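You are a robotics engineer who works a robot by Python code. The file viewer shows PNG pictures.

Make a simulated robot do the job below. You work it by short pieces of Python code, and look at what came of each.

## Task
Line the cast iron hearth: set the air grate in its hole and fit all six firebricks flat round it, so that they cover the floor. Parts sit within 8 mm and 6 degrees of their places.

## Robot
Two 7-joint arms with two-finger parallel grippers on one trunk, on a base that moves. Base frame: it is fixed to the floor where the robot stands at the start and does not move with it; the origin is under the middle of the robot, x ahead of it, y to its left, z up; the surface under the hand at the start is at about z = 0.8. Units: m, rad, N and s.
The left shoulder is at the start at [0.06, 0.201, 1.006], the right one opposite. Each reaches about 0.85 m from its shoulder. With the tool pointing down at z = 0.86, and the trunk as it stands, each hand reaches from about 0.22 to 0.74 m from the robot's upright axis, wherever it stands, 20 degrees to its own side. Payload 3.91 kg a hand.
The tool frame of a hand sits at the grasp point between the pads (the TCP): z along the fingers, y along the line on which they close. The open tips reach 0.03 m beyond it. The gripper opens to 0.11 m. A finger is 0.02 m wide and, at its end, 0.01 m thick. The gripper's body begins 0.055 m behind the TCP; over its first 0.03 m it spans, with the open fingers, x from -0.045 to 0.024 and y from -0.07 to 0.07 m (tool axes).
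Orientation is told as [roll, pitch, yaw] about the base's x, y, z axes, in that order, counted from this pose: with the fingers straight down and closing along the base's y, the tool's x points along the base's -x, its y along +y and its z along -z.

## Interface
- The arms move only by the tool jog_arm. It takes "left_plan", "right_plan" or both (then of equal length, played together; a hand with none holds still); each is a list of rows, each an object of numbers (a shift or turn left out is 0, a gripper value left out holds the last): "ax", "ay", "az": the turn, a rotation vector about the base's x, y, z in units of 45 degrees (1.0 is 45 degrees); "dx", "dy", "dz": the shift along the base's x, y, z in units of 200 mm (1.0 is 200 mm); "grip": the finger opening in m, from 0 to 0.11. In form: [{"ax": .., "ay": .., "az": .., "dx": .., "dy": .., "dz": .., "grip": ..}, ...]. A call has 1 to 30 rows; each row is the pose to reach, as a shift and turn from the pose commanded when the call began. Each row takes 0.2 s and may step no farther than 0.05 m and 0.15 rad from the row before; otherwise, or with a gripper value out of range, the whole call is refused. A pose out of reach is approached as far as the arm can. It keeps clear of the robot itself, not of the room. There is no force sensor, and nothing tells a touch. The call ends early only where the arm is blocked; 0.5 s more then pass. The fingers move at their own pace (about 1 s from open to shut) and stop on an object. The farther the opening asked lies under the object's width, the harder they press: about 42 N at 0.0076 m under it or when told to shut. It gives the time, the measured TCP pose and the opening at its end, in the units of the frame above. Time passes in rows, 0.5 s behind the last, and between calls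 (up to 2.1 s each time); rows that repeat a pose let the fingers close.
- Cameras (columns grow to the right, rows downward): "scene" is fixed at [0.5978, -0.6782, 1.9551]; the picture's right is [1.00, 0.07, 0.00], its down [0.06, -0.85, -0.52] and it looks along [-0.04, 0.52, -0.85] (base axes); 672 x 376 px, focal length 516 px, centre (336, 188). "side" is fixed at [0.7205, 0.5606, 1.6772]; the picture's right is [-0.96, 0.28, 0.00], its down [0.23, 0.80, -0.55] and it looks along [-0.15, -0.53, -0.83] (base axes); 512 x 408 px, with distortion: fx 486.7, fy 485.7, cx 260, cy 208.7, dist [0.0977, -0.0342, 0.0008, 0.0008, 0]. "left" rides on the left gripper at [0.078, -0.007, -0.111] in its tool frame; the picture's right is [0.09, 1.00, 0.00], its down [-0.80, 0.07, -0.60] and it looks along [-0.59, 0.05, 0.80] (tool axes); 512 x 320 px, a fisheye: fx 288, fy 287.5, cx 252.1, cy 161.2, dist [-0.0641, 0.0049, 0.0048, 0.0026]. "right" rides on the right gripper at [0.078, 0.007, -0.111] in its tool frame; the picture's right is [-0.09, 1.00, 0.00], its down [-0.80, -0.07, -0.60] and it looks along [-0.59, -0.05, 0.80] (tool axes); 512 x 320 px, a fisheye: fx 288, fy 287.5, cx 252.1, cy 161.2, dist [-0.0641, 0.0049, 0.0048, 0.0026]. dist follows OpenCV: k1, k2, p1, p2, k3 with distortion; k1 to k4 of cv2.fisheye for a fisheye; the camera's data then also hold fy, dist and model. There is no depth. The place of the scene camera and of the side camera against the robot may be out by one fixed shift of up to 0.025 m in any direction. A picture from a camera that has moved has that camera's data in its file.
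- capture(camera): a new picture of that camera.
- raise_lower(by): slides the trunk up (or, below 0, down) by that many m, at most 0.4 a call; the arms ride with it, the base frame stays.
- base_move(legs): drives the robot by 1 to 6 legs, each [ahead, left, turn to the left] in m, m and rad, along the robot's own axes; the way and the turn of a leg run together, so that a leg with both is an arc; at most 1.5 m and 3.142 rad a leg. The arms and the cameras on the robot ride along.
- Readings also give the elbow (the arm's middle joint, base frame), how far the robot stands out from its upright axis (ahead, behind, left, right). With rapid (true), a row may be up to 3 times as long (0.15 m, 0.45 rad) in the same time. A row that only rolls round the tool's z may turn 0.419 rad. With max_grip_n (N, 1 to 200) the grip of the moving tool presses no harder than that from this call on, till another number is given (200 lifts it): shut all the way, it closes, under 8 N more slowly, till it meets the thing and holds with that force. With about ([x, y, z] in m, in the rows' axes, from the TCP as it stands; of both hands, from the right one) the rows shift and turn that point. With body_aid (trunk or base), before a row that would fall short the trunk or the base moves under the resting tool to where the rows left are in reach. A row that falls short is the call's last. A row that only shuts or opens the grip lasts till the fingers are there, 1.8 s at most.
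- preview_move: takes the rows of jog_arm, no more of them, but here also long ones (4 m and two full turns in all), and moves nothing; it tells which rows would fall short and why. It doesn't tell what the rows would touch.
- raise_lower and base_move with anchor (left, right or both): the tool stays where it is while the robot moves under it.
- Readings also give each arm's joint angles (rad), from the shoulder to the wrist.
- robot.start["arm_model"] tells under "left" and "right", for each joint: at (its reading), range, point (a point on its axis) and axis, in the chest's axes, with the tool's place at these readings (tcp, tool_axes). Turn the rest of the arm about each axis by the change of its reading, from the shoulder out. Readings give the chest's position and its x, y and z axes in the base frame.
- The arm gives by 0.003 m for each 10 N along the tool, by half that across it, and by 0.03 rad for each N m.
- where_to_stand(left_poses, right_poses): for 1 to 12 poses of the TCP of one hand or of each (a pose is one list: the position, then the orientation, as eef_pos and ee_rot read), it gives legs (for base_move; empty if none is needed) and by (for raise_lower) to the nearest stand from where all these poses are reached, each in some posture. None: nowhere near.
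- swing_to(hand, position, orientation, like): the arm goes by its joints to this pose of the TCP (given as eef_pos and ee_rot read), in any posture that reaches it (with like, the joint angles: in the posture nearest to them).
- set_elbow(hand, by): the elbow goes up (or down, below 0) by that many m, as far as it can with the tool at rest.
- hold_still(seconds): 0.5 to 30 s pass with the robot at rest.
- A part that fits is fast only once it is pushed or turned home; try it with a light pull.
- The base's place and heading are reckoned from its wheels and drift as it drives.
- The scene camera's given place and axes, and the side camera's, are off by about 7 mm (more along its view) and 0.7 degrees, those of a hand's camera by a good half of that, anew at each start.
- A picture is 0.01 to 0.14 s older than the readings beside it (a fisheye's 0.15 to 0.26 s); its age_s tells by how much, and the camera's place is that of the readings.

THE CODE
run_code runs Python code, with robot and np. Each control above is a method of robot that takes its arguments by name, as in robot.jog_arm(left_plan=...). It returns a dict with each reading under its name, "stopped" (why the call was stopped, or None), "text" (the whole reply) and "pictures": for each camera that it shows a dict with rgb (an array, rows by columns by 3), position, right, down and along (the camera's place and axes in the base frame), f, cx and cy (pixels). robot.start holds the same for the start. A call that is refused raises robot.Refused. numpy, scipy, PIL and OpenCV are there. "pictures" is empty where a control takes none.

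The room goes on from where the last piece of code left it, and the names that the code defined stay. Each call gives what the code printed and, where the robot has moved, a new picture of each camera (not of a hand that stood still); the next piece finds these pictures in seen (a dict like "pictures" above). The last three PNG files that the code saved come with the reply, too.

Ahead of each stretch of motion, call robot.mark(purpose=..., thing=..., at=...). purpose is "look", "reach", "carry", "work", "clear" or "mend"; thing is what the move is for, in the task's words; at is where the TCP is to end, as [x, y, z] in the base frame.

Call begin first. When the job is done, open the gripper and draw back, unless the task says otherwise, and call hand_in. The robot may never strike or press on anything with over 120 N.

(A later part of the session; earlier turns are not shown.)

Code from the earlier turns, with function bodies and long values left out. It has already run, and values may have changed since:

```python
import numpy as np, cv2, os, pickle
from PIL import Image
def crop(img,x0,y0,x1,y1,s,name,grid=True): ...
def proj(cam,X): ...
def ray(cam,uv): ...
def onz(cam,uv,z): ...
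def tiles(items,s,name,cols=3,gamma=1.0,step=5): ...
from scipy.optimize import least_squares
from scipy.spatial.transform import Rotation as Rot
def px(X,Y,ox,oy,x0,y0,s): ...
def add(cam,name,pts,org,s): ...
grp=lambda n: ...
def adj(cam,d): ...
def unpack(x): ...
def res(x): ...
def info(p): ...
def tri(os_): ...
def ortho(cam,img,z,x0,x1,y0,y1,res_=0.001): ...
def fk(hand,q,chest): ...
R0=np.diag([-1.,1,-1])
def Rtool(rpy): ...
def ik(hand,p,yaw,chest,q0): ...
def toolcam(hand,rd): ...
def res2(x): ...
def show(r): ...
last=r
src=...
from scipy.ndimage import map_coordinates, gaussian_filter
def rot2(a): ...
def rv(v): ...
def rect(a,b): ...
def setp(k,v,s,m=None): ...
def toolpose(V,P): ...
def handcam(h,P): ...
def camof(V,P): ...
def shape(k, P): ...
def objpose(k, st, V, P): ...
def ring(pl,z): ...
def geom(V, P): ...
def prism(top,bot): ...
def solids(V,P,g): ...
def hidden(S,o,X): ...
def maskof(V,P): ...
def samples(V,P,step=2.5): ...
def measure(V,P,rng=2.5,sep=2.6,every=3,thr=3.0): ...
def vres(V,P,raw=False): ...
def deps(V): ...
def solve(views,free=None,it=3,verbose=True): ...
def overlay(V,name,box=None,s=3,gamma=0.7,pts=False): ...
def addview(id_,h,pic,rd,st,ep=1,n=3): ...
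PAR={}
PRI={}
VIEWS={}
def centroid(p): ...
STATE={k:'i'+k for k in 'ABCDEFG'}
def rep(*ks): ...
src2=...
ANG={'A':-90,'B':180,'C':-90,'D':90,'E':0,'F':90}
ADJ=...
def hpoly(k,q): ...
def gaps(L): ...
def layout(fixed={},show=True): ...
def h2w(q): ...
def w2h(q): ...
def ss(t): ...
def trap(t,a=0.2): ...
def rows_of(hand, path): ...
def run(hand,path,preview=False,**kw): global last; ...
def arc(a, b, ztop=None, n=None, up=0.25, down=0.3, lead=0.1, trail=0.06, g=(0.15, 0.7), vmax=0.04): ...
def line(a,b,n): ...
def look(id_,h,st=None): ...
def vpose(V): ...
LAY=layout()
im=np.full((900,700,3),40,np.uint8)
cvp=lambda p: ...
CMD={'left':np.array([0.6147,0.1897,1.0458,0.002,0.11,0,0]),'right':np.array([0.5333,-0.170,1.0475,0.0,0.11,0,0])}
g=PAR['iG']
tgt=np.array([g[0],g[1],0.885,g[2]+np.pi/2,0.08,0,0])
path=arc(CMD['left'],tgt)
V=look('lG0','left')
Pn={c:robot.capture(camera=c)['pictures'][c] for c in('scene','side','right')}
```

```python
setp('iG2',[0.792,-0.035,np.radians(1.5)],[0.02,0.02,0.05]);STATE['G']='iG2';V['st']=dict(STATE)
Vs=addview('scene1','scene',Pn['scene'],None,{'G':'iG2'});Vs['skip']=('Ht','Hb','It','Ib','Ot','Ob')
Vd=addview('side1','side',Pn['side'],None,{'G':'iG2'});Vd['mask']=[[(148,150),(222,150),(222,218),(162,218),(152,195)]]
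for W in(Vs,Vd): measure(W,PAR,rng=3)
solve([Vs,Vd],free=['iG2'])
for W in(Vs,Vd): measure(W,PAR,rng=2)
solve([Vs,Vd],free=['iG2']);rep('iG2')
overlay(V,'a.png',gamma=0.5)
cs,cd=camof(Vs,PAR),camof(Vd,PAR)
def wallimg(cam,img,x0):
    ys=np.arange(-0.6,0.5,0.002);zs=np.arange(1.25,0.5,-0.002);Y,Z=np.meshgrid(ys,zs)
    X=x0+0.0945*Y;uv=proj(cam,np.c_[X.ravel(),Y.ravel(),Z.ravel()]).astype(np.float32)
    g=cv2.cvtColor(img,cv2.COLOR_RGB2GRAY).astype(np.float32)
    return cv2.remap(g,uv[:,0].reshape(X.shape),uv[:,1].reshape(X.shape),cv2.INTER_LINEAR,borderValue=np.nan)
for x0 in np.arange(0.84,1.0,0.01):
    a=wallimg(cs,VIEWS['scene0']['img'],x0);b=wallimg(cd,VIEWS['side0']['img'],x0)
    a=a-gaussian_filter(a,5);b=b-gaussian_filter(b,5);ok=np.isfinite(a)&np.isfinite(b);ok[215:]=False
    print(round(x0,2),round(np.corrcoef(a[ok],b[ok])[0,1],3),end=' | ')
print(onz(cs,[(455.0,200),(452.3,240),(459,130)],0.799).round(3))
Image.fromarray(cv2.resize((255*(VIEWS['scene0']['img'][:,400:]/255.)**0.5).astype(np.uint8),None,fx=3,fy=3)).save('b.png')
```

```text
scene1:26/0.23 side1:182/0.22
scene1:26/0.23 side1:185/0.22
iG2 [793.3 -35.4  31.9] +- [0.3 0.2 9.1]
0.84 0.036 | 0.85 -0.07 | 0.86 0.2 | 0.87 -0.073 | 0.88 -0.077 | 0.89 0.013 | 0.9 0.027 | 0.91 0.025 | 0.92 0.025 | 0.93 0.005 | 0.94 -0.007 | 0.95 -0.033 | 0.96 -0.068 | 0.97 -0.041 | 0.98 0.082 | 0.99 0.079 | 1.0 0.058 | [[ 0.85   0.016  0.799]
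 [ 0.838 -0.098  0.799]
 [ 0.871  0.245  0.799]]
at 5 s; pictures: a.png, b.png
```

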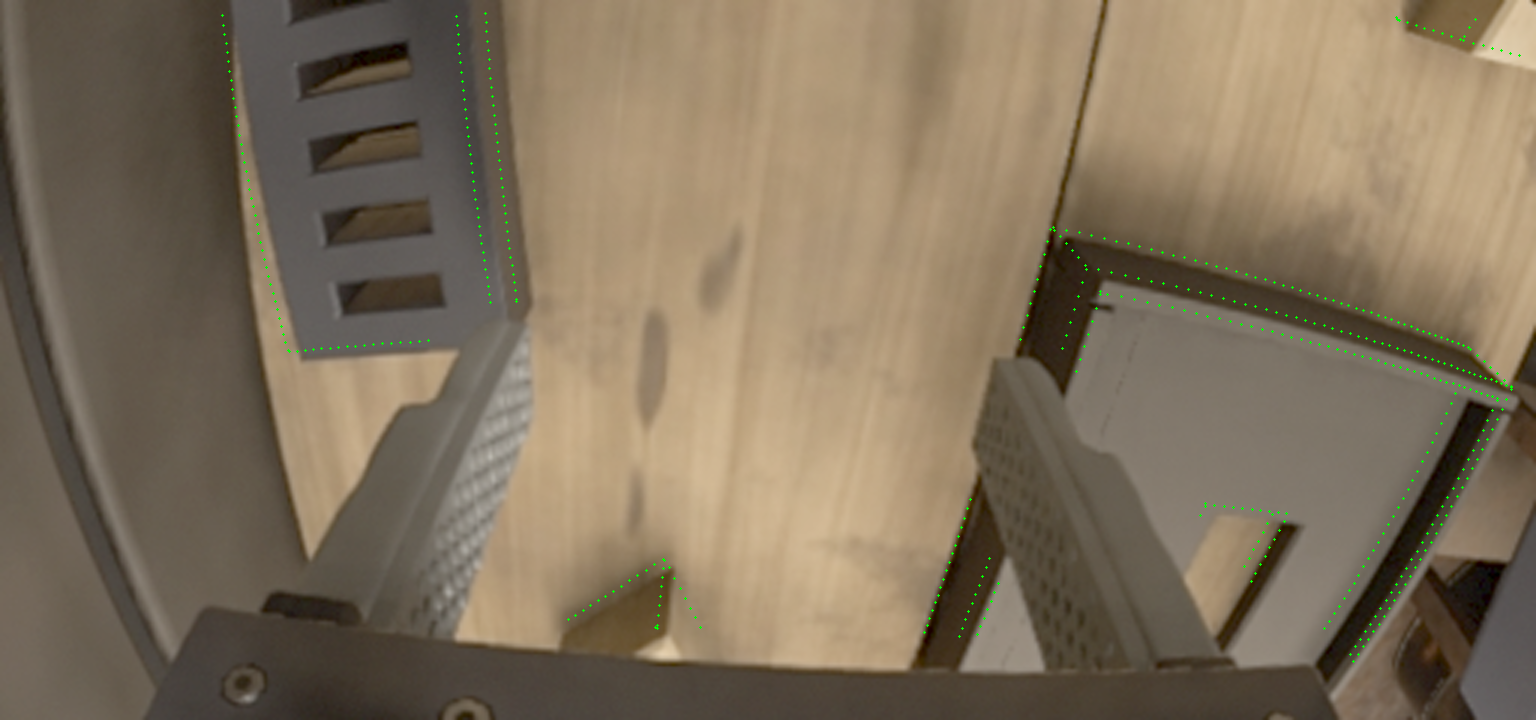

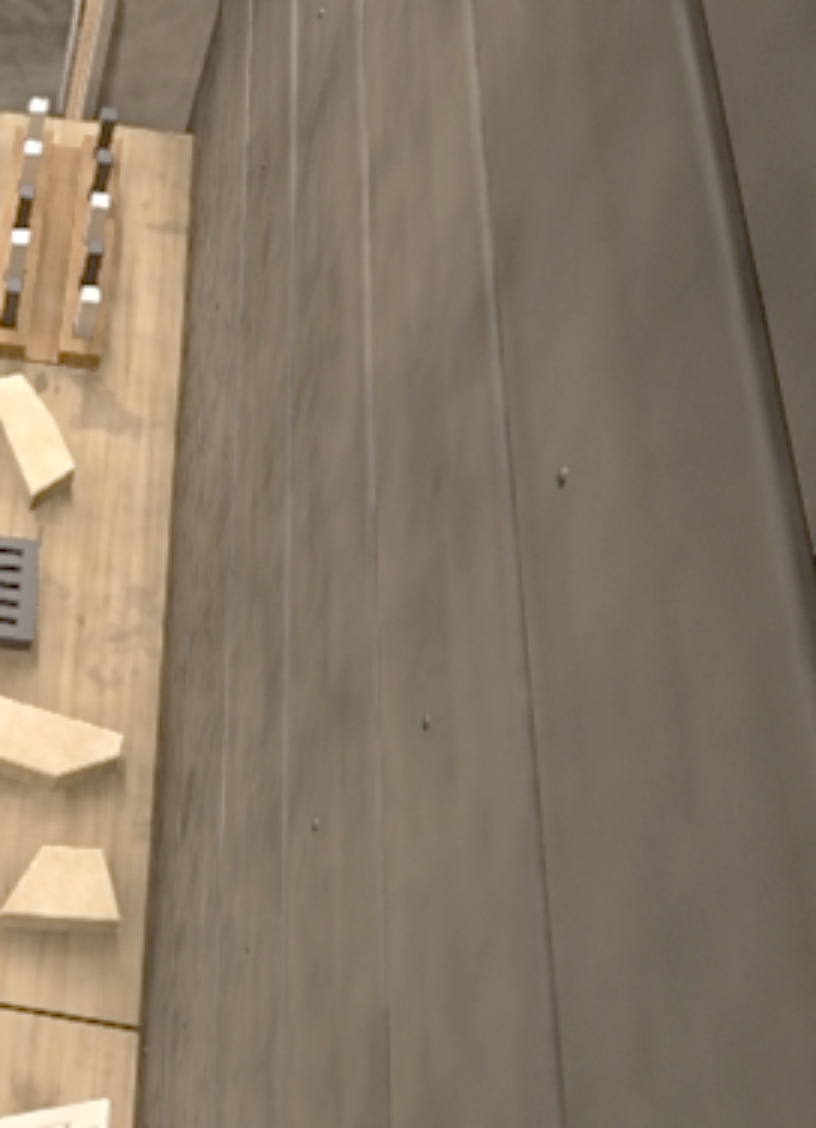

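```python
def align(V,free,rngs=(6,4,2.5,2)):
    for rg in rngs:
        measure(V,PAR,rng=rg);solve([V],free=free,it=3,verbose=False)
    print(V['id'],len(V['ob']),np.median(np.abs(vres(V,PAR,True))).round(2))
def fitall(n=2,ids=None):
    vs=[W for k,W in VIEWS.items() if ids is None or k in ids]
    for i in range(n):
        for W in vs: measure(W,PAR,rng=2)
        solve(vs,it=2,verbose=(i==n-1))
Vd['skip']=()
PAR['v_lG0'][:2]=[0.0022,-0.0015]
align(V,['v_lG0']);rep('v_lG0')
fitall()
rep('z','H','H_dim','O','G_dim','iG2','base','he_left','he_right','v_l0','v_l1','v_lG0')
print(V['pa'],V['pb'],vpose(V).round(4))
overlay(V,'a.png',gamma=0.5)
tiles([(V['img'],135,90,70,80),(V['img'],305,105,70,80)],9,'b.png',cols=2,gamma=0.5)
gp=V['gap']/2;print(proj(handcam('left',PAR),[(0.01,-gp,0.03),(-0.01,-gp,0.03),(0.01,gp,0.03),(-0.01,gp,0.03)]).round(1))
```

```text
lG0 298 0.46
v_lG0 [ 3.3 -2.1 -1.3 -3.9 -3.2 -0.6] +- [0.1 0.1 0.1 1.1 0.9 0.6]
scene0:252/0.13 side0:397/0.13 l0:608/0.16 l1:418/0.18 r0:232/0.11 r1:447/0.19 lG0:296/0.26 scene1:26/0.24 side1:180/0.19
z [800.2  27.9  25.4   7.6  25.7] +- [0.7 0.2 0.3 0.3 0.3]
H [562.5 109.  -97.2] +- [0.5 0.5 1.8]
H_dim [ 79.1 102.6   5.2] +- [0.2 0.2 0.1]
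O [-7.2  3.5 17.9 40.9] +- [0.1 0.2 0.1 0.2]
G_dim [27.3 49.3] +- [0.1 0.1]
iG2 [790.8 -34.5  37.7] +- [0.6 0.5 4.4]
base [ 0.9 -0.3  0.1] +- [0.8 1.1 1.7]
he_left [-3.4 -0.2 10.4 -3.3  1.3  1.8] +- [0.3 0.3 0.3 1.3 1.5 1.7]
he_right [ 3.1 -3.4  0.1  3.7 -3.4  3.3] +- [0.4 0.4 0.4 1.6 2.  1.8]
v_l0 [ 0.  -0.1 -0.3  0.9 -0.6 -0.1] +- [0.6 0.6 0.4 1.3 1.5 1.5]
v_l1 [-0.9 -0.5  0.6  0.2  0.4 -0.7] +- [0.5 0.5 0.4 1.3 1.5 1.3]
v_lG0 [ 1.2 -0.9 -0.5 -0.9 -1.5  0.6] +- [0.5 0.5 0.5 1.6 1.6 1.4]
[0.70810494 0.00616271 0.88682919] [0.7073 0.0067 0.8859] [ 7.0890e-01  5.5000e-03  8.8590e-01  1.5094e+00  8.0400e-02  7.0000e-04
 -1.0000e-04]
[[176.5 106.5]
 [178.2 139.2]
 [330.5 118.2]
 [322.6 149.4]]
at 5 s; pictures: a.png, b.png
```

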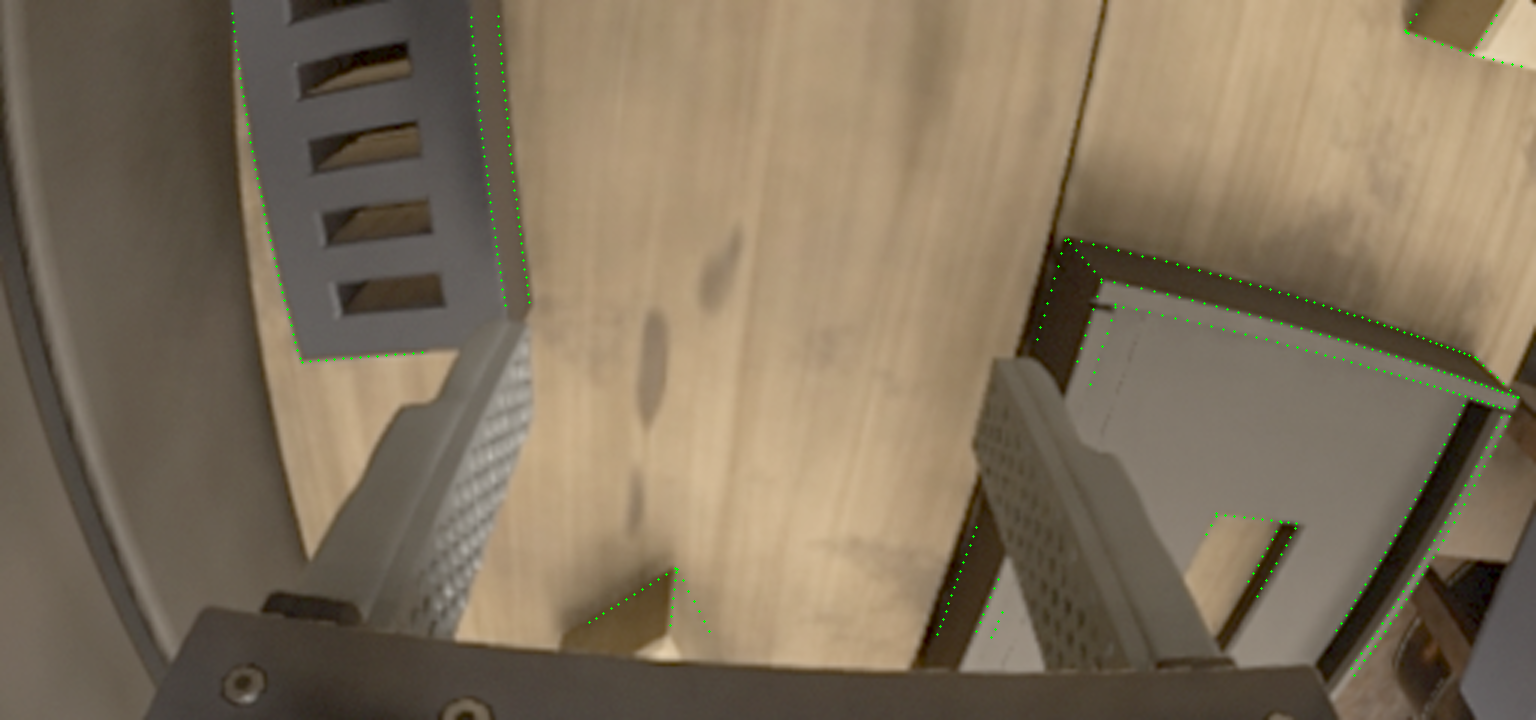

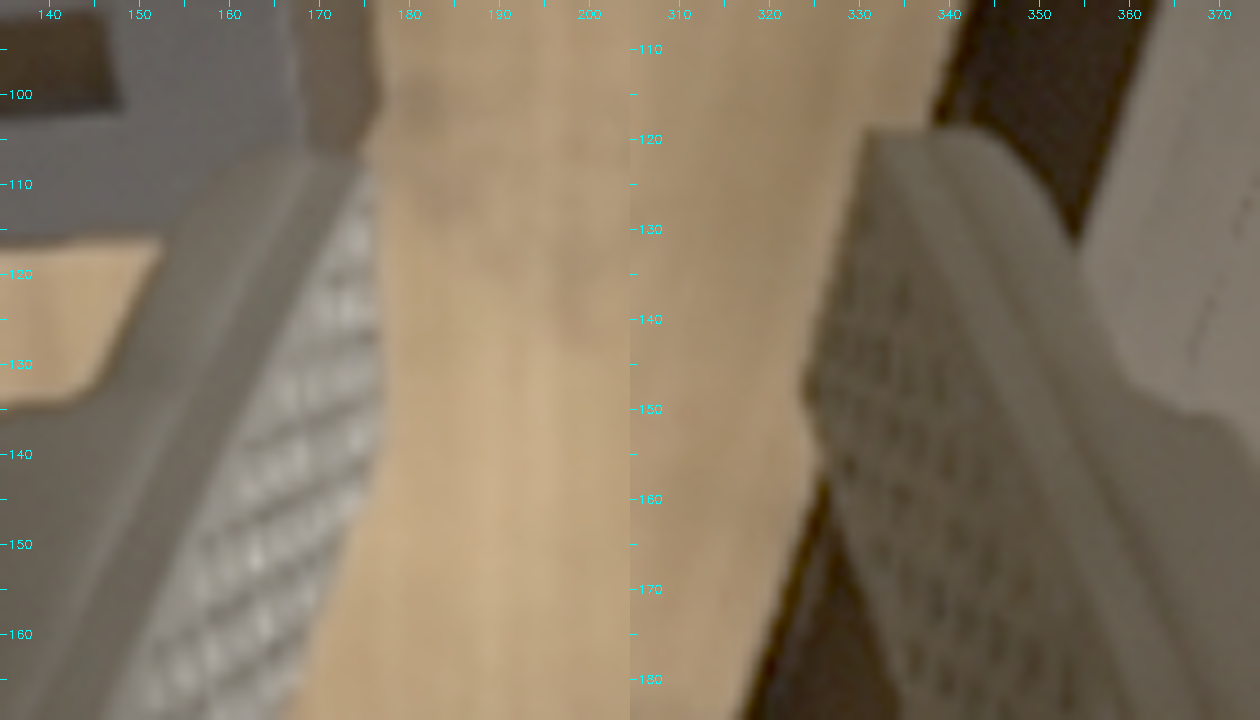

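```python
V['tips']=np.array([(176,106.8),(177.3,139.3),(330.5,118.5),(323.3,149)])
def gpose(g,z,grip,a=np.radians(-15)):
    ps=g[2];return np.array([g[0]-0.006*np.cos(ps),g[1]-0.006*np.sin(ps),z,ps,grip,-a*np.sin(ps),a*np.cos(ps)])
g=PAR['iG2'];hov=gpose(g,0.875,0.11);path=arc(CMD['left'],hov);print(len(path),hov)
run('left',list(path)+[gpose(g,0.8425,0.11),gpose(g,0.89,0.11),gpose(h2w(LAY['G']),0.89,0.11),gpose(h2w(LAY['G']),0.8425,0.11)],preview=True)
```

```text
14 [ 0.78483368 -0.03474483  0.875       0.03771918  0.11        0.00987252
 -0.26161317]
every row is in reach
at 5 s; pictures: scene, side
```

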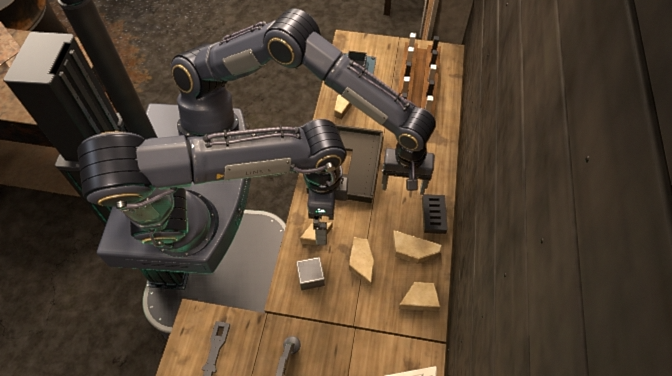

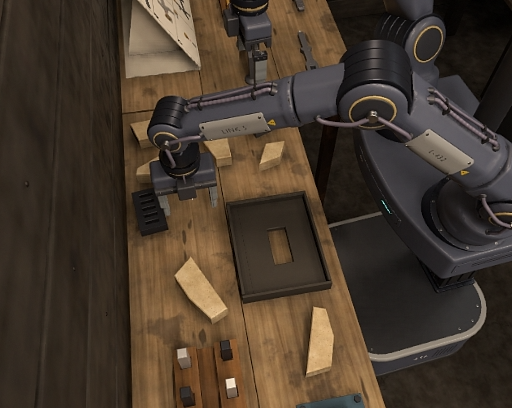

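```python
robot.mark(purpose='reach',thing='air grate',at=[float(hov[0]),float(hov[1]),0.8425])
r=run('left',path)
V=look('lG1','left')
align(V,['v_lG1'],(4,2.5,2));rep('v_lG1')
overlay(V,'b.png')
```

```text
left t 8.5 stopped None cmd [0.7848, -0.0347, 0.875, 0.0377, 0.11, 0.0099, -0.2616] 
  pos [0.7833, -0.0336, 0.8756] [0.0, -0.261, 0.039] gap 0.1093 q [-0.487, 1.236, -0.084, 0.784, -0.407, 1.072, 0.642] chest [0.1319, 0.0178, 1.0058]
lG1 280 0.38
v_lG1 [-1.   2.2 -0.1 -8.  -2.  10. ] +- [0.1 0.1 0.1 0.9 1.5 0.9]
at 9 s; pictures: scene, left, side, b.png
```

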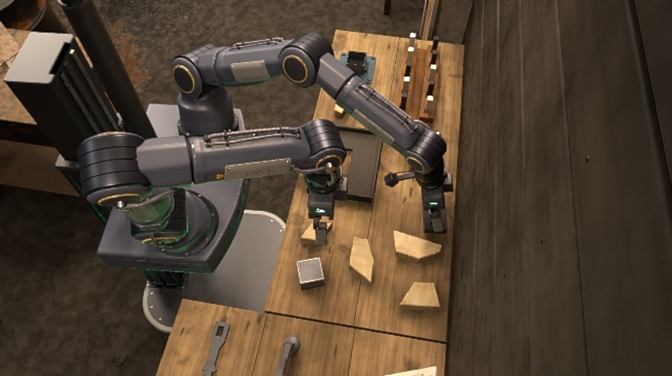

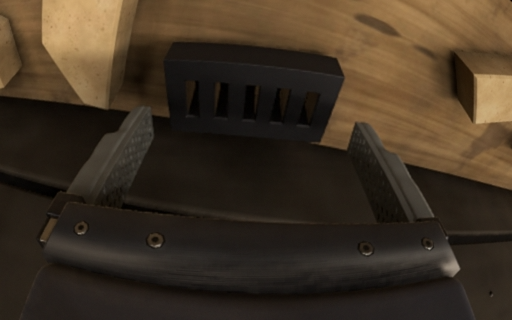

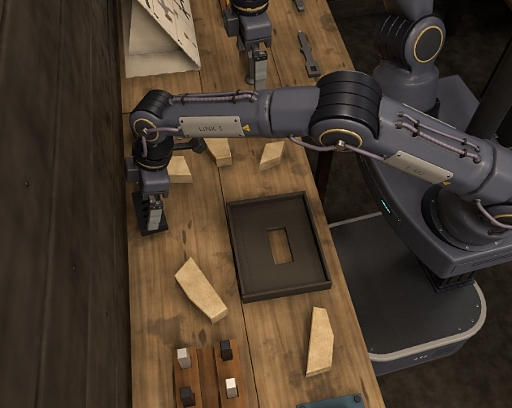

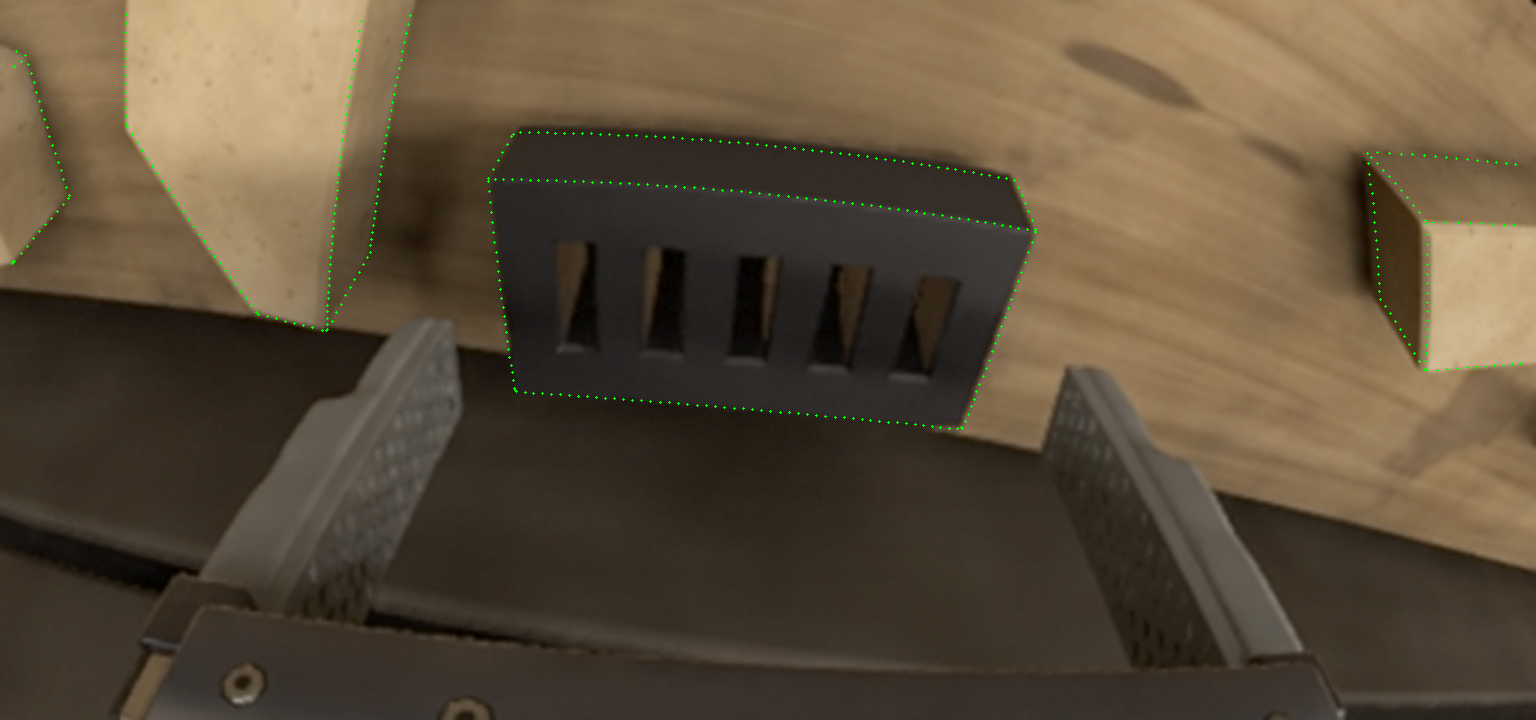

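```python
fitall(3)
rep('z','H','H_dim','O','G_dim','iG2','base','he_left','v_l0','v_l1','v_lG0','v_lG1')
np.set_printoptions(suppress=True,linewidth=200)
vp=vpose(V);print(vp.round(4),CMD['left'].round(4));print(gpose(PAR['iG2'],0.8425,0.11).round(4))
```

```text
scene0:252/0.14 side0:398/0.13 l0:616/0.15 l1:419/0.18 r0:245/0.15 r1:450/0.21 lG0:283/0.34 scene1:26/0.24 side1:169/0.17 lG1:275/0.13
z [800.3  27.8  25.2   8.6  25.4] +- [0.6 0.2 0.2 0.3 0.3]
H [563.1 108.8 -98.7] +- [0.4 0.5 1.7]
H_dim [ 79.1 102.7   5.2] +- [0.2 0.2 0.1]
O [-7.3  2.5 18.3 40.8] +- [0.1 0.2 0.1 0.1]
G_dim [27.4 49.1] +- [0.1 0.1]
iG2 [790.9 -35.5  33.3] +- [0.5 0.4 3.2]
base [ 1.1  0.4 -1.4] +- [0.8 1.1 1.6]
he_left [-3.3  0.1 10.6 -1.9  0.4  1.2] +- [0.3 0.2 0.3 1.2 1.4 1.5]
v_l0 [ 0.1 -0.1 -0.2  1.8  0.4 -0.4] +- [0.6 0.6 0.4 1.2 1.4 1.5]
v_l1 [-0.6 -0.5  0.7  0.8  0.6 -2.3] +- [0.5 0.5 0.4 1.3 1.5 1.2]
v_lG0 [ 1.6 -1.9 -0.4 -0.7  0.4 -3.1] +- [0.4 0.4 0.4 1.6 1.4 1.3]
v_lG1 [-0.8  1.1 -0.3 -5.8 -0.9  6. ] +- [0.4 0.4 0.4 1.3 1.8 1.4]
[ 0.7825 -0.0337  0.8754  0.0474  0.1093  0.0065 -0.2616] [ 0.7848 -0.0347  0.875   0.0377  0.11    0.0099 -0.2616]
[ 0.7849 -0.0357  0.8425  0.0333  0.11    0.0087 -0.2617]
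at 9 s; pictures: none, as the robot has not moved
```

```python
for k in list(PRI):
    if k.startswith('v_'): PRI[k]=(PRI[k][0],np.array([0.001]*3+[0.004]*3))
src=src.replace("[0.0007]*3+[0.002]*3","[0.001]*3+[0.004]*3");exec(src);exec(src2)
fitall(2);rep('z','H','H_dim','O','he_left','v_lG0','v_lG1')
vp=vpose(V);t=gpose(PAR['iG2'],0.8425,0.11);c=CMD['left']+(t-vp);c[4]=0.11;c[5:]=t[5:];print(c.round(4))
path=list(line(CMD['left'],c,5));cc=c.copy();cc[4]=0.088;path+=[c,cc]
r=run('left',path)
V=look('lG2','left');align(V,['v_lG2'],(4,2.5,2));rep('v_lG2');print(vpose(V).round(4))
overlay(V,'b.png')
```

```text
scene0:251/0.14 side0:400/0.12 l0:613/0.15 l1:418/0.17 r0:251/0.14 r1:448/0.20 lG0:277/0.38 scene1:26/0.28 side1:166/0.17 lG1:274/0.12
z [800.1  27.8  25.2   8.6  25.4] +- [0.8 0.2 0.2 0.3 0.3]
H [563.2 108.8 -99.1] +- [0.6 0.6 2.1]
H_dim [ 79.1 102.7   5.2] +- [0.2 0.2 0.1]
O [-7.4  2.5 18.3 40.8] +- [0.1 0.2 0.1 0.2]
he_left [-3.3  0.1 10.8 -2.2 -0.5  1.8] +- [0.3 0.4 0.3 1.9 2.2 1.8]
v_lG0 [ 1.8 -2.1 -0.3 -1.2 -0.3 -3.5] +- [0.6 0.6 0.5 2.6 2.3 2.1]
v_lG1 [-0.7  1.1 -0.3 -6.8 -1.1  7.4] +- [0.6 0.6 0.5 2.  2.9 2.3]
[ 0.7875 -0.0368  0.8421  0.0218  0.11    0.0087 -0.2617]
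left t 10.8 stopped None cmd [0.7875, -0.0368, 0.8421, 0.0218, 0.088, 0.0087, -0.2617] 
  pos [0.786, -0.035, 0.843] [0.006, -0.257, 0.023] gap 0.0984 q [-0.473, 1.292, -0.087, 0.775, -0.41, 1.028, 0.634] chest [0.1319, 0.0179, 1.0058]
lG2 254 0.24
v_lG2 [-0.8 -0.9 -1.   2.5 -6.2  1.1] +- [0.1 0.1 0.1 0.7 2.  1. ]
[ 0.7847 -0.0364  0.843   0.0237  0.0984  0.0155 -0.2625]
at 11 s; pictures: scene, left, side, b.png
```

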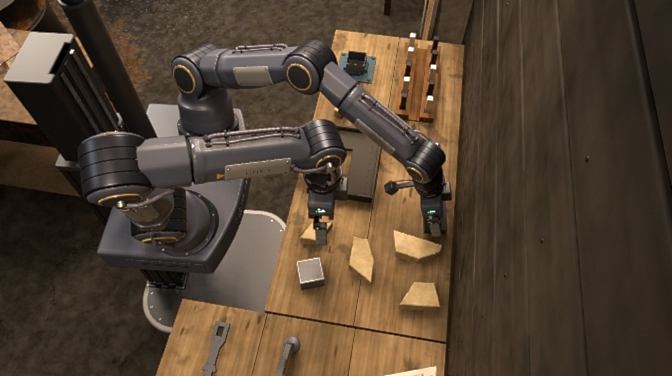

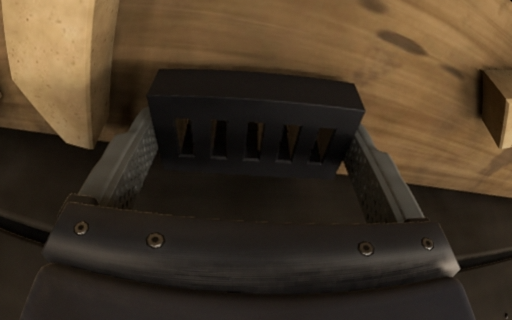

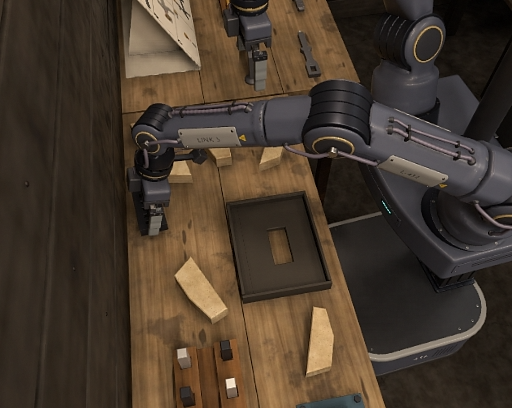

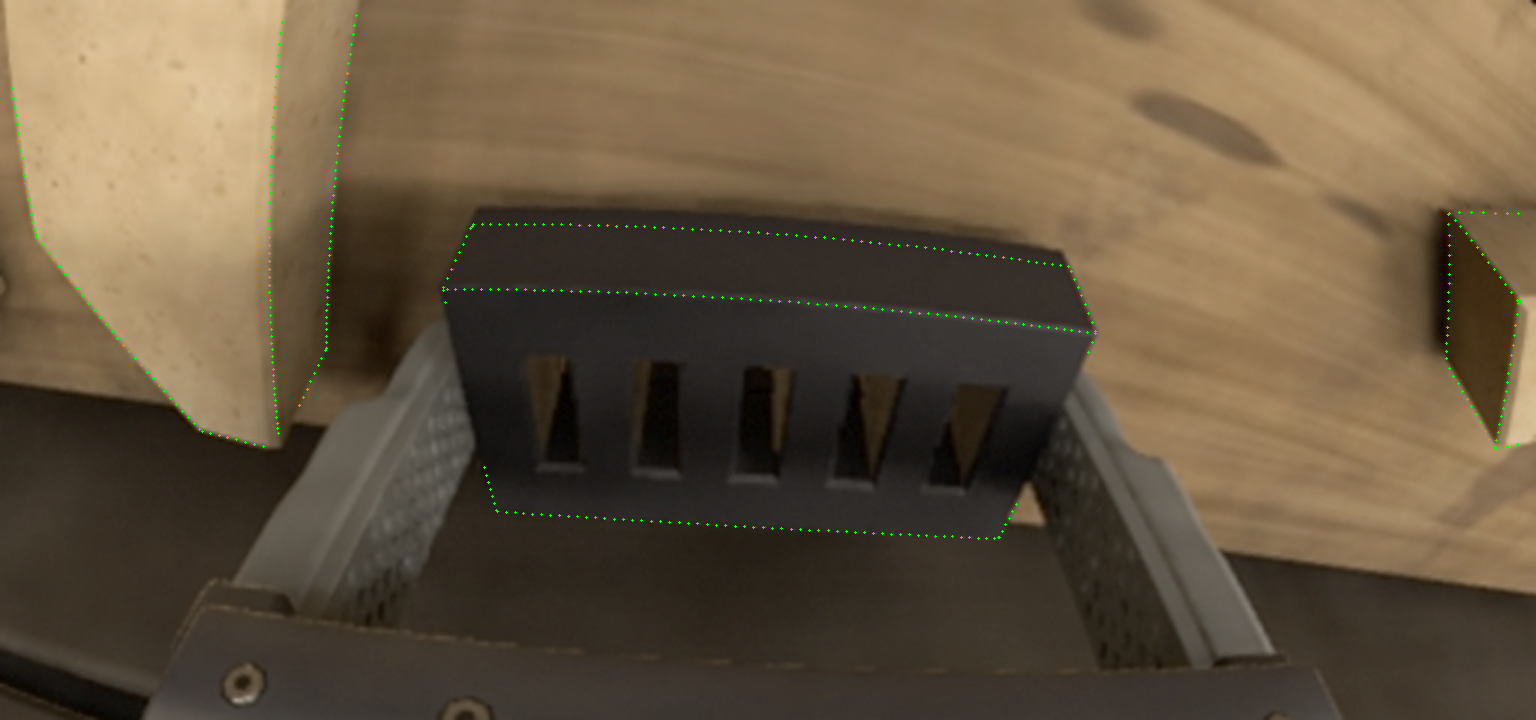

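```python
src=src.replace("return rect(*P['G_dim']),P['z'][4]-P['z'][3]","return rect(*P['G_dim'][:2]),P['G_dim'][2]").replace("if k=='G': zt=z[0]+z[4]","if k=='G': zt=z[0]+(z[4] if st[0]=='i' else z[3]+P['G_dim'][2])")
exec(src);exec(src2)
setp('G_dim',[*PAR['G_dim'][:2],0.0205],0.004)
setp('iG3',PAR['iG2'],[0.002,0.002,0.02]);V['st']['G']='iG3'
fitall(3);rep('z','H','H_dim','O','G_dim','iG2','iG3','he_left','v_lG0','v_lG1','v_lG2')
overlay(V,'a.png',box=(130,50,390,200),s=6,gamma=0.45)
overlay(VIEWS['lG1'],'b.png',box=(130,20,390,170),s=6,gamma=0.45)
overlay(VIEWS['lG0'],'c.png',box=(300,60,512,240),s=6,gamma=0.45,pts=True)
```

```text
scene0:251/0.13 side0:399/0.12 l0:609/0.15 l1:418/0.16 r0:257/0.15 r1:447/0.20 lG0:292/0.25 scene1:26/0.14 side1:165/0.17 lG1:323/0.14 lG2:307/0.11
z [800.4  27.8  25.2   8.9  25.4] +- [0.7 0.2 0.2 0.3 0.2]
H [563.3 108.9 -98.6] +- [0.5 0.6 2. ]
H_dim [ 79.  102.6   5.2] +- [0.2 0.2 0.1]
O [-7.4  2.5 18.3 40.8] +- [0.1 0.2 0.1 0.1]
G_dim [27.4 49.1 20.7] +- [0.1 0.1 0.3]
iG2 [791.2 -35.2  32.4] +- [0.6 0.5 3.3]
iG3 [790.5 -35.6  29.5] +- [0.6 0.5 3.9]
he_left [-3.2 -0.1 10.9 -3.  -1.2  1.4] +- [0.3 0.4 0.3 1.8 2.1 1.8]
v_lG0 [ 1.9 -1.8 -0.1 -1.3 -0.2 -3.3] +- [0.5 0.5 0.5 2.5 2.2 1.9]
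v_lG1 [-0.6  1.5 -0.1 -8.   0.2  6.1] +- [0.5 0.5 0.5 1.9 2.7 2.1]
v_lG2 [-0.5 -0.7 -1.   2.5 -2.5  1.6] +- [0.5 0.5 0.5 1.8 2.7 2.2]
at 11 s; pictures: a.png, b.png, c.png
```

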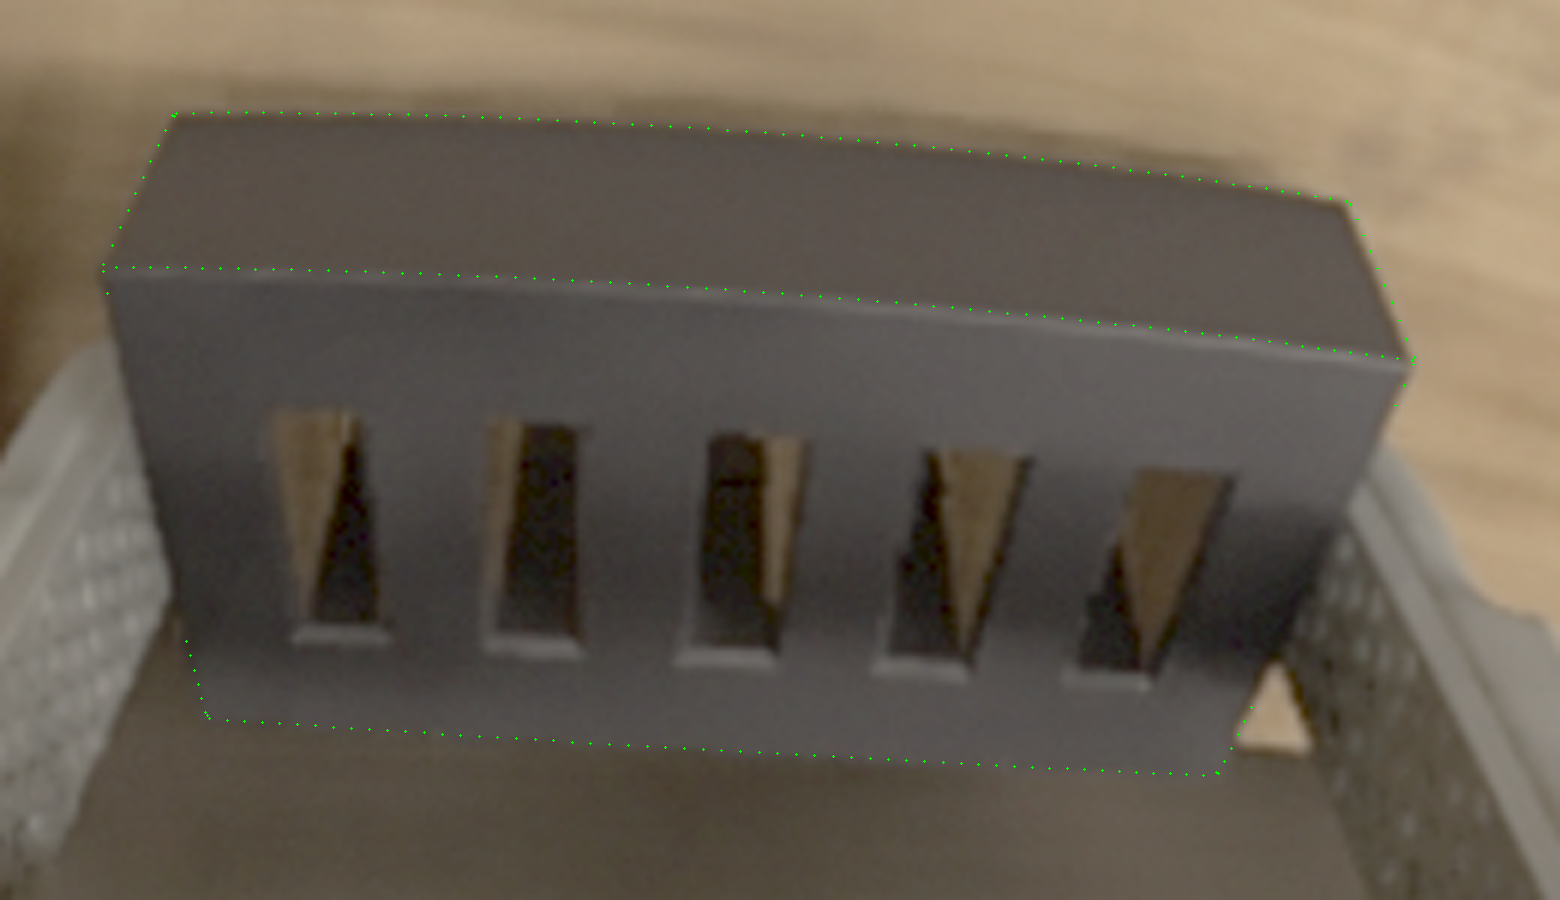

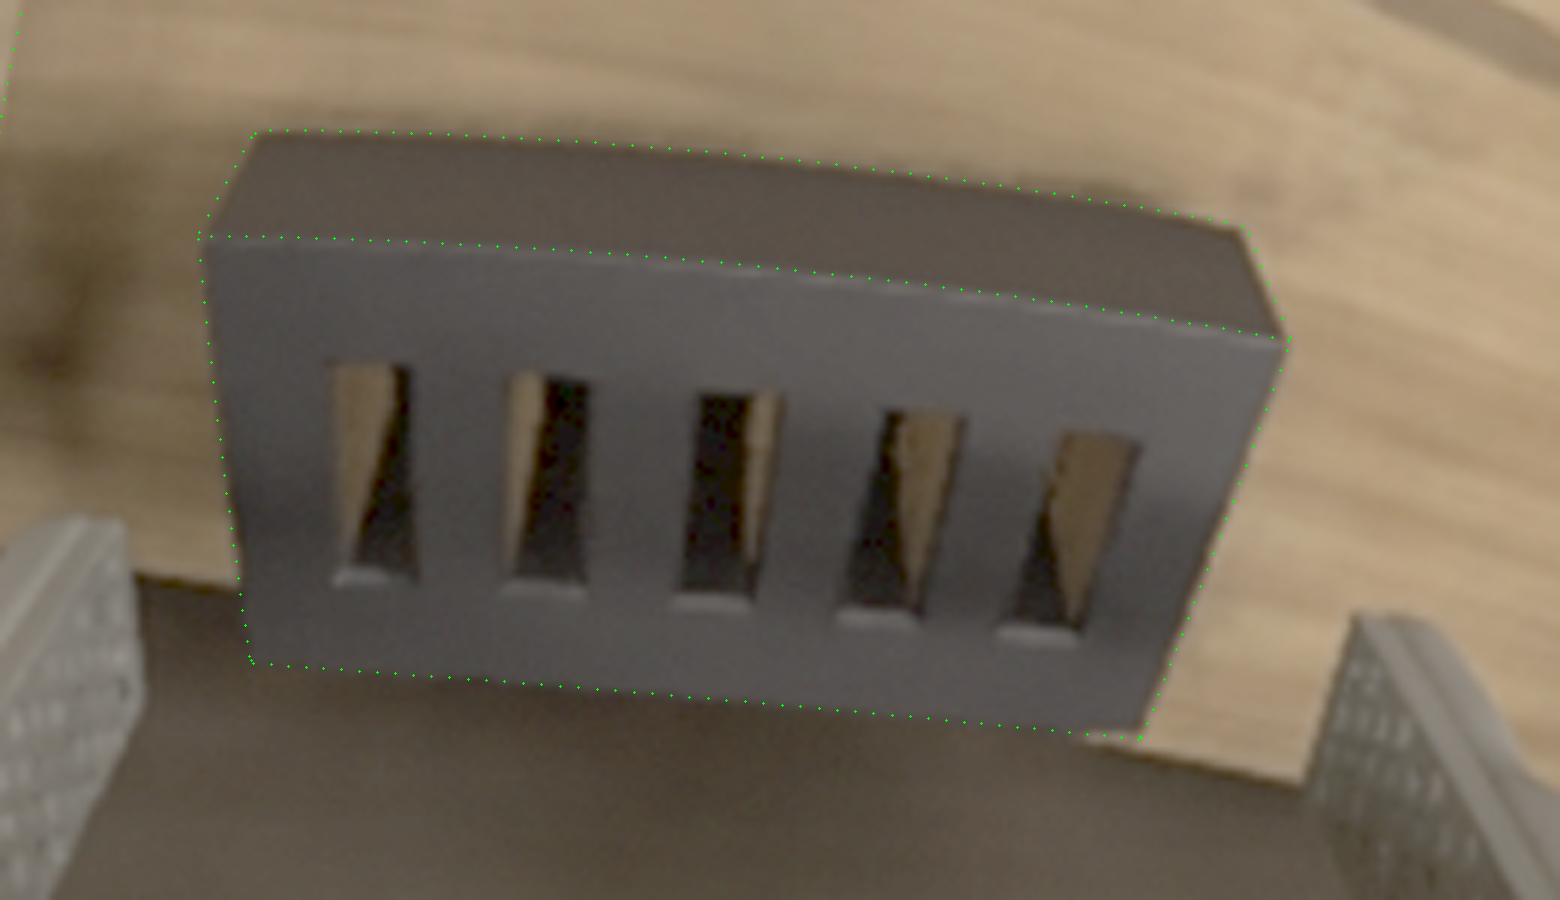

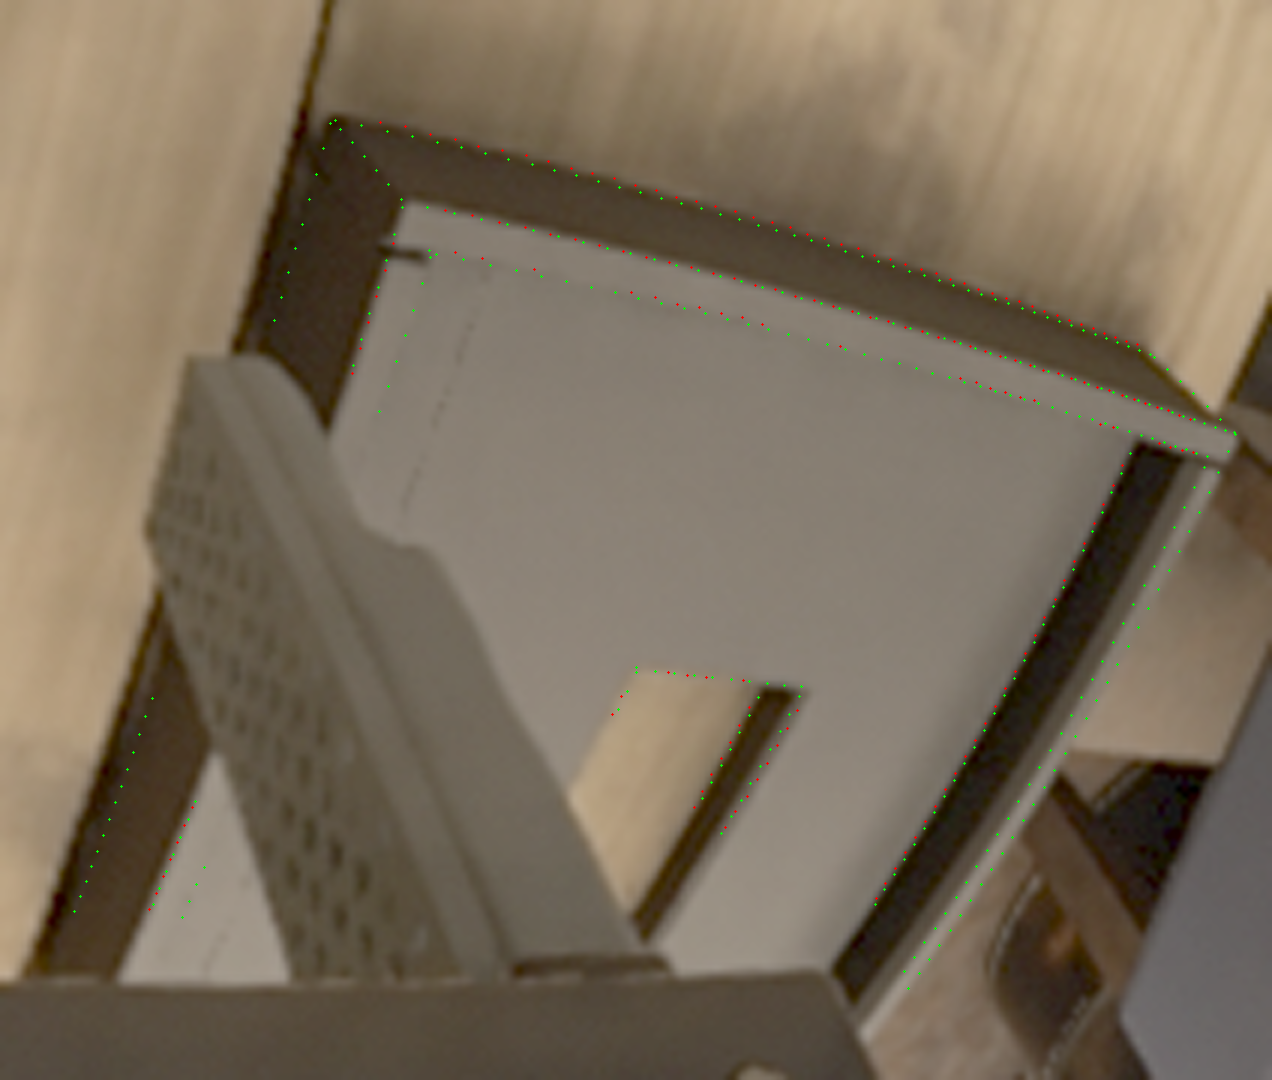

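```python
def inhand(V,k):
    # in-hand pose parameter from the part's pose in view V
    p,R=toolpose(V,PAR);po,Ro=objpose(k,V['st'][k],V,PAR);A=R@R0;M=A.T@Ro
    yaw=np.arctan2(M[1,0]-M[0,1],M[0,0]+M[1,1]);tl=Rot.from_matrix(M@rv([0,0,-yaw])).as_rotvec()
    return np.r_[A.T@(po-p),tl[:2],yaw]
def tool_for(hp,q,ztop,near):
    # tool pose (path format) that puts a held part (in-hand pose hp) level at q=(x,y,yaw), top at ztop
    Ro=rv([0,0,q[2]]);A=Ro@(rv([hp[3],hp[4],0])@rv([0,0,hp[5]])).T;p=np.r_[q[:2],ztop]-A@hp[:3]
    yaw=np.arctan2(A[1,0]-A[0,1],A[0,0]+A[1,1]);tl=Rot.from_matrix(A@rv([0,0,-yaw])).as_rotvec()
    yaw+=2*np.pi*np.round((near-yaw)/(2*np.pi))
    return np.r_[p,yaw,0,tl[:2]]
def vpose(V):
    p,R=toolpose(V,PAR);A=R@R0
    yaw=np.arctan2(A[1,0]-A[0,1],A[0,0]+A[1,1]);tl=Rot.from_matrix(A@rv([0,0,-yaw])).as_rotvec()
    yaw+=2*np.pi*np.round((V['cmd'][3]-yaw)/(2*np.pi))
    return np.r_[p,yaw,V['gap'],tl[:2]]
hp=inhand(V,'G');print(hp.round(4));setp('hG',hp,[0.0007,0.0007,0.0007,0.005,0.03,0.005])
LAY=layout()
zG=PAR['z'][0]+PAR['z'][3]+PAR['G_dim'][2]
t=tool_for(hp,h2w(LAY['G']),zG+0.035,0);t[4]=0.088;print(t.round(4))
path=arc(CMD['left'],t,ztop=0.895,up=0.3,down=0.3,lead=0.12,trail=0.0,vmax=0.033);print(len(path));print(path[:,:4].round(3))
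robot.mark(purpose='carry',thing='air grate',at=[float(t[0]),float(t[1]),float(t[2]-0.035)])
r=run('left',path)
STATE['G']='hG'
V=look('lG3','left');align(V,['v_lG3','hG'],(5,3,2));rep('v_lG3','hG');print(vpose(V).round(4))
overlay(V,'b.png',gamma=0.5)
```

```text
[ 0.0008  0.0004 -0.018  -0.0092  0.2592  0.0041]
gap 2.29 {'AI0': [2.5, 1.9], 'AI3': [2.7, 2.0], 'AG': [2.0, 1.9], 'AB': [2.6, 2.4], 'AC': [1.8, 3.2], 'BI3': [2.6, 2.6], 'BI2': [2.3, 2.7], 'BG': [2.4, 2.6], 'BF': [2.4, 2.3], 'FI2': [2.2, 1.5], 'FG': [2.1, 1.6], 'FD': [1.9, 2.8], 'DI2': [2.2, 2.4], 'DI1': [2.2, 2.2], 'DG': [1.8, 2.1], 'DE': [2.8, 2.4], 'EI1': [2.4, 2.2], 'EI0': [2.2, 2.7], 'EG': [2.2, 1.9], 'EC': [2.6, 2.3], 'CI0': [2.1, 2.8], 'CG': [2.2, 2.5]}
[ 0.5507  0.1121  0.8821 -0.1027  0.088  -0.0174 -0.2588]
12
[[ 0.787 -0.037  0.852  0.022]
 [ 0.785 -0.035  0.873  0.021]
 [ 0.77  -0.026  0.891  0.013]
 [ 0.743 -0.009  0.895 -0.001]
 [ 0.716  0.008  0.895 -0.016]
 [ 0.689  0.025  0.895 -0.03 ]
 [ 0.661  0.042  0.895 -0.044]
 [ 0.634  0.06   0.895 -0.059]
 [ 0.607  0.077  0.894 -0.073]
 [ 0.579  0.094  0.89  -0.088]
 [ 0.558  0.108  0.885 -0.099]
 [ 0.551  0.112  0.882 -0.103]]
left t 13.8 stopped None cmd [0.5507, 0.1121, 0.8821, -0.1027, 0.088, -0.0174, -0.2588] 
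  pos [0.5492, 0.1121, 0.8824] [0.009, -0.258, -0.105] gap 0.0984 q [-0.552, 0.504, -0.199, 2.072, -0.627, 0.532, 0.771] chest [0.1316, 0.0183, 1.0055]
lG3 642 0.21
v_lG3 [ 0.7 -0.3 -0.7  1.1 -1.1  0.6] +- [0.1 0.1 0.1 0.5 0.7 0.5]
hG [  0.7   0.2 -17.6  -9.2 259.7   4.5] +- [0.1 0.1 0.2 4.  3.3 3.7]
[ 0.5498  0.1122  0.8818 -0.1028  0.0984 -0.0153 -0.2575]
at 14 s; pictures: scene, left, side, b.png
```

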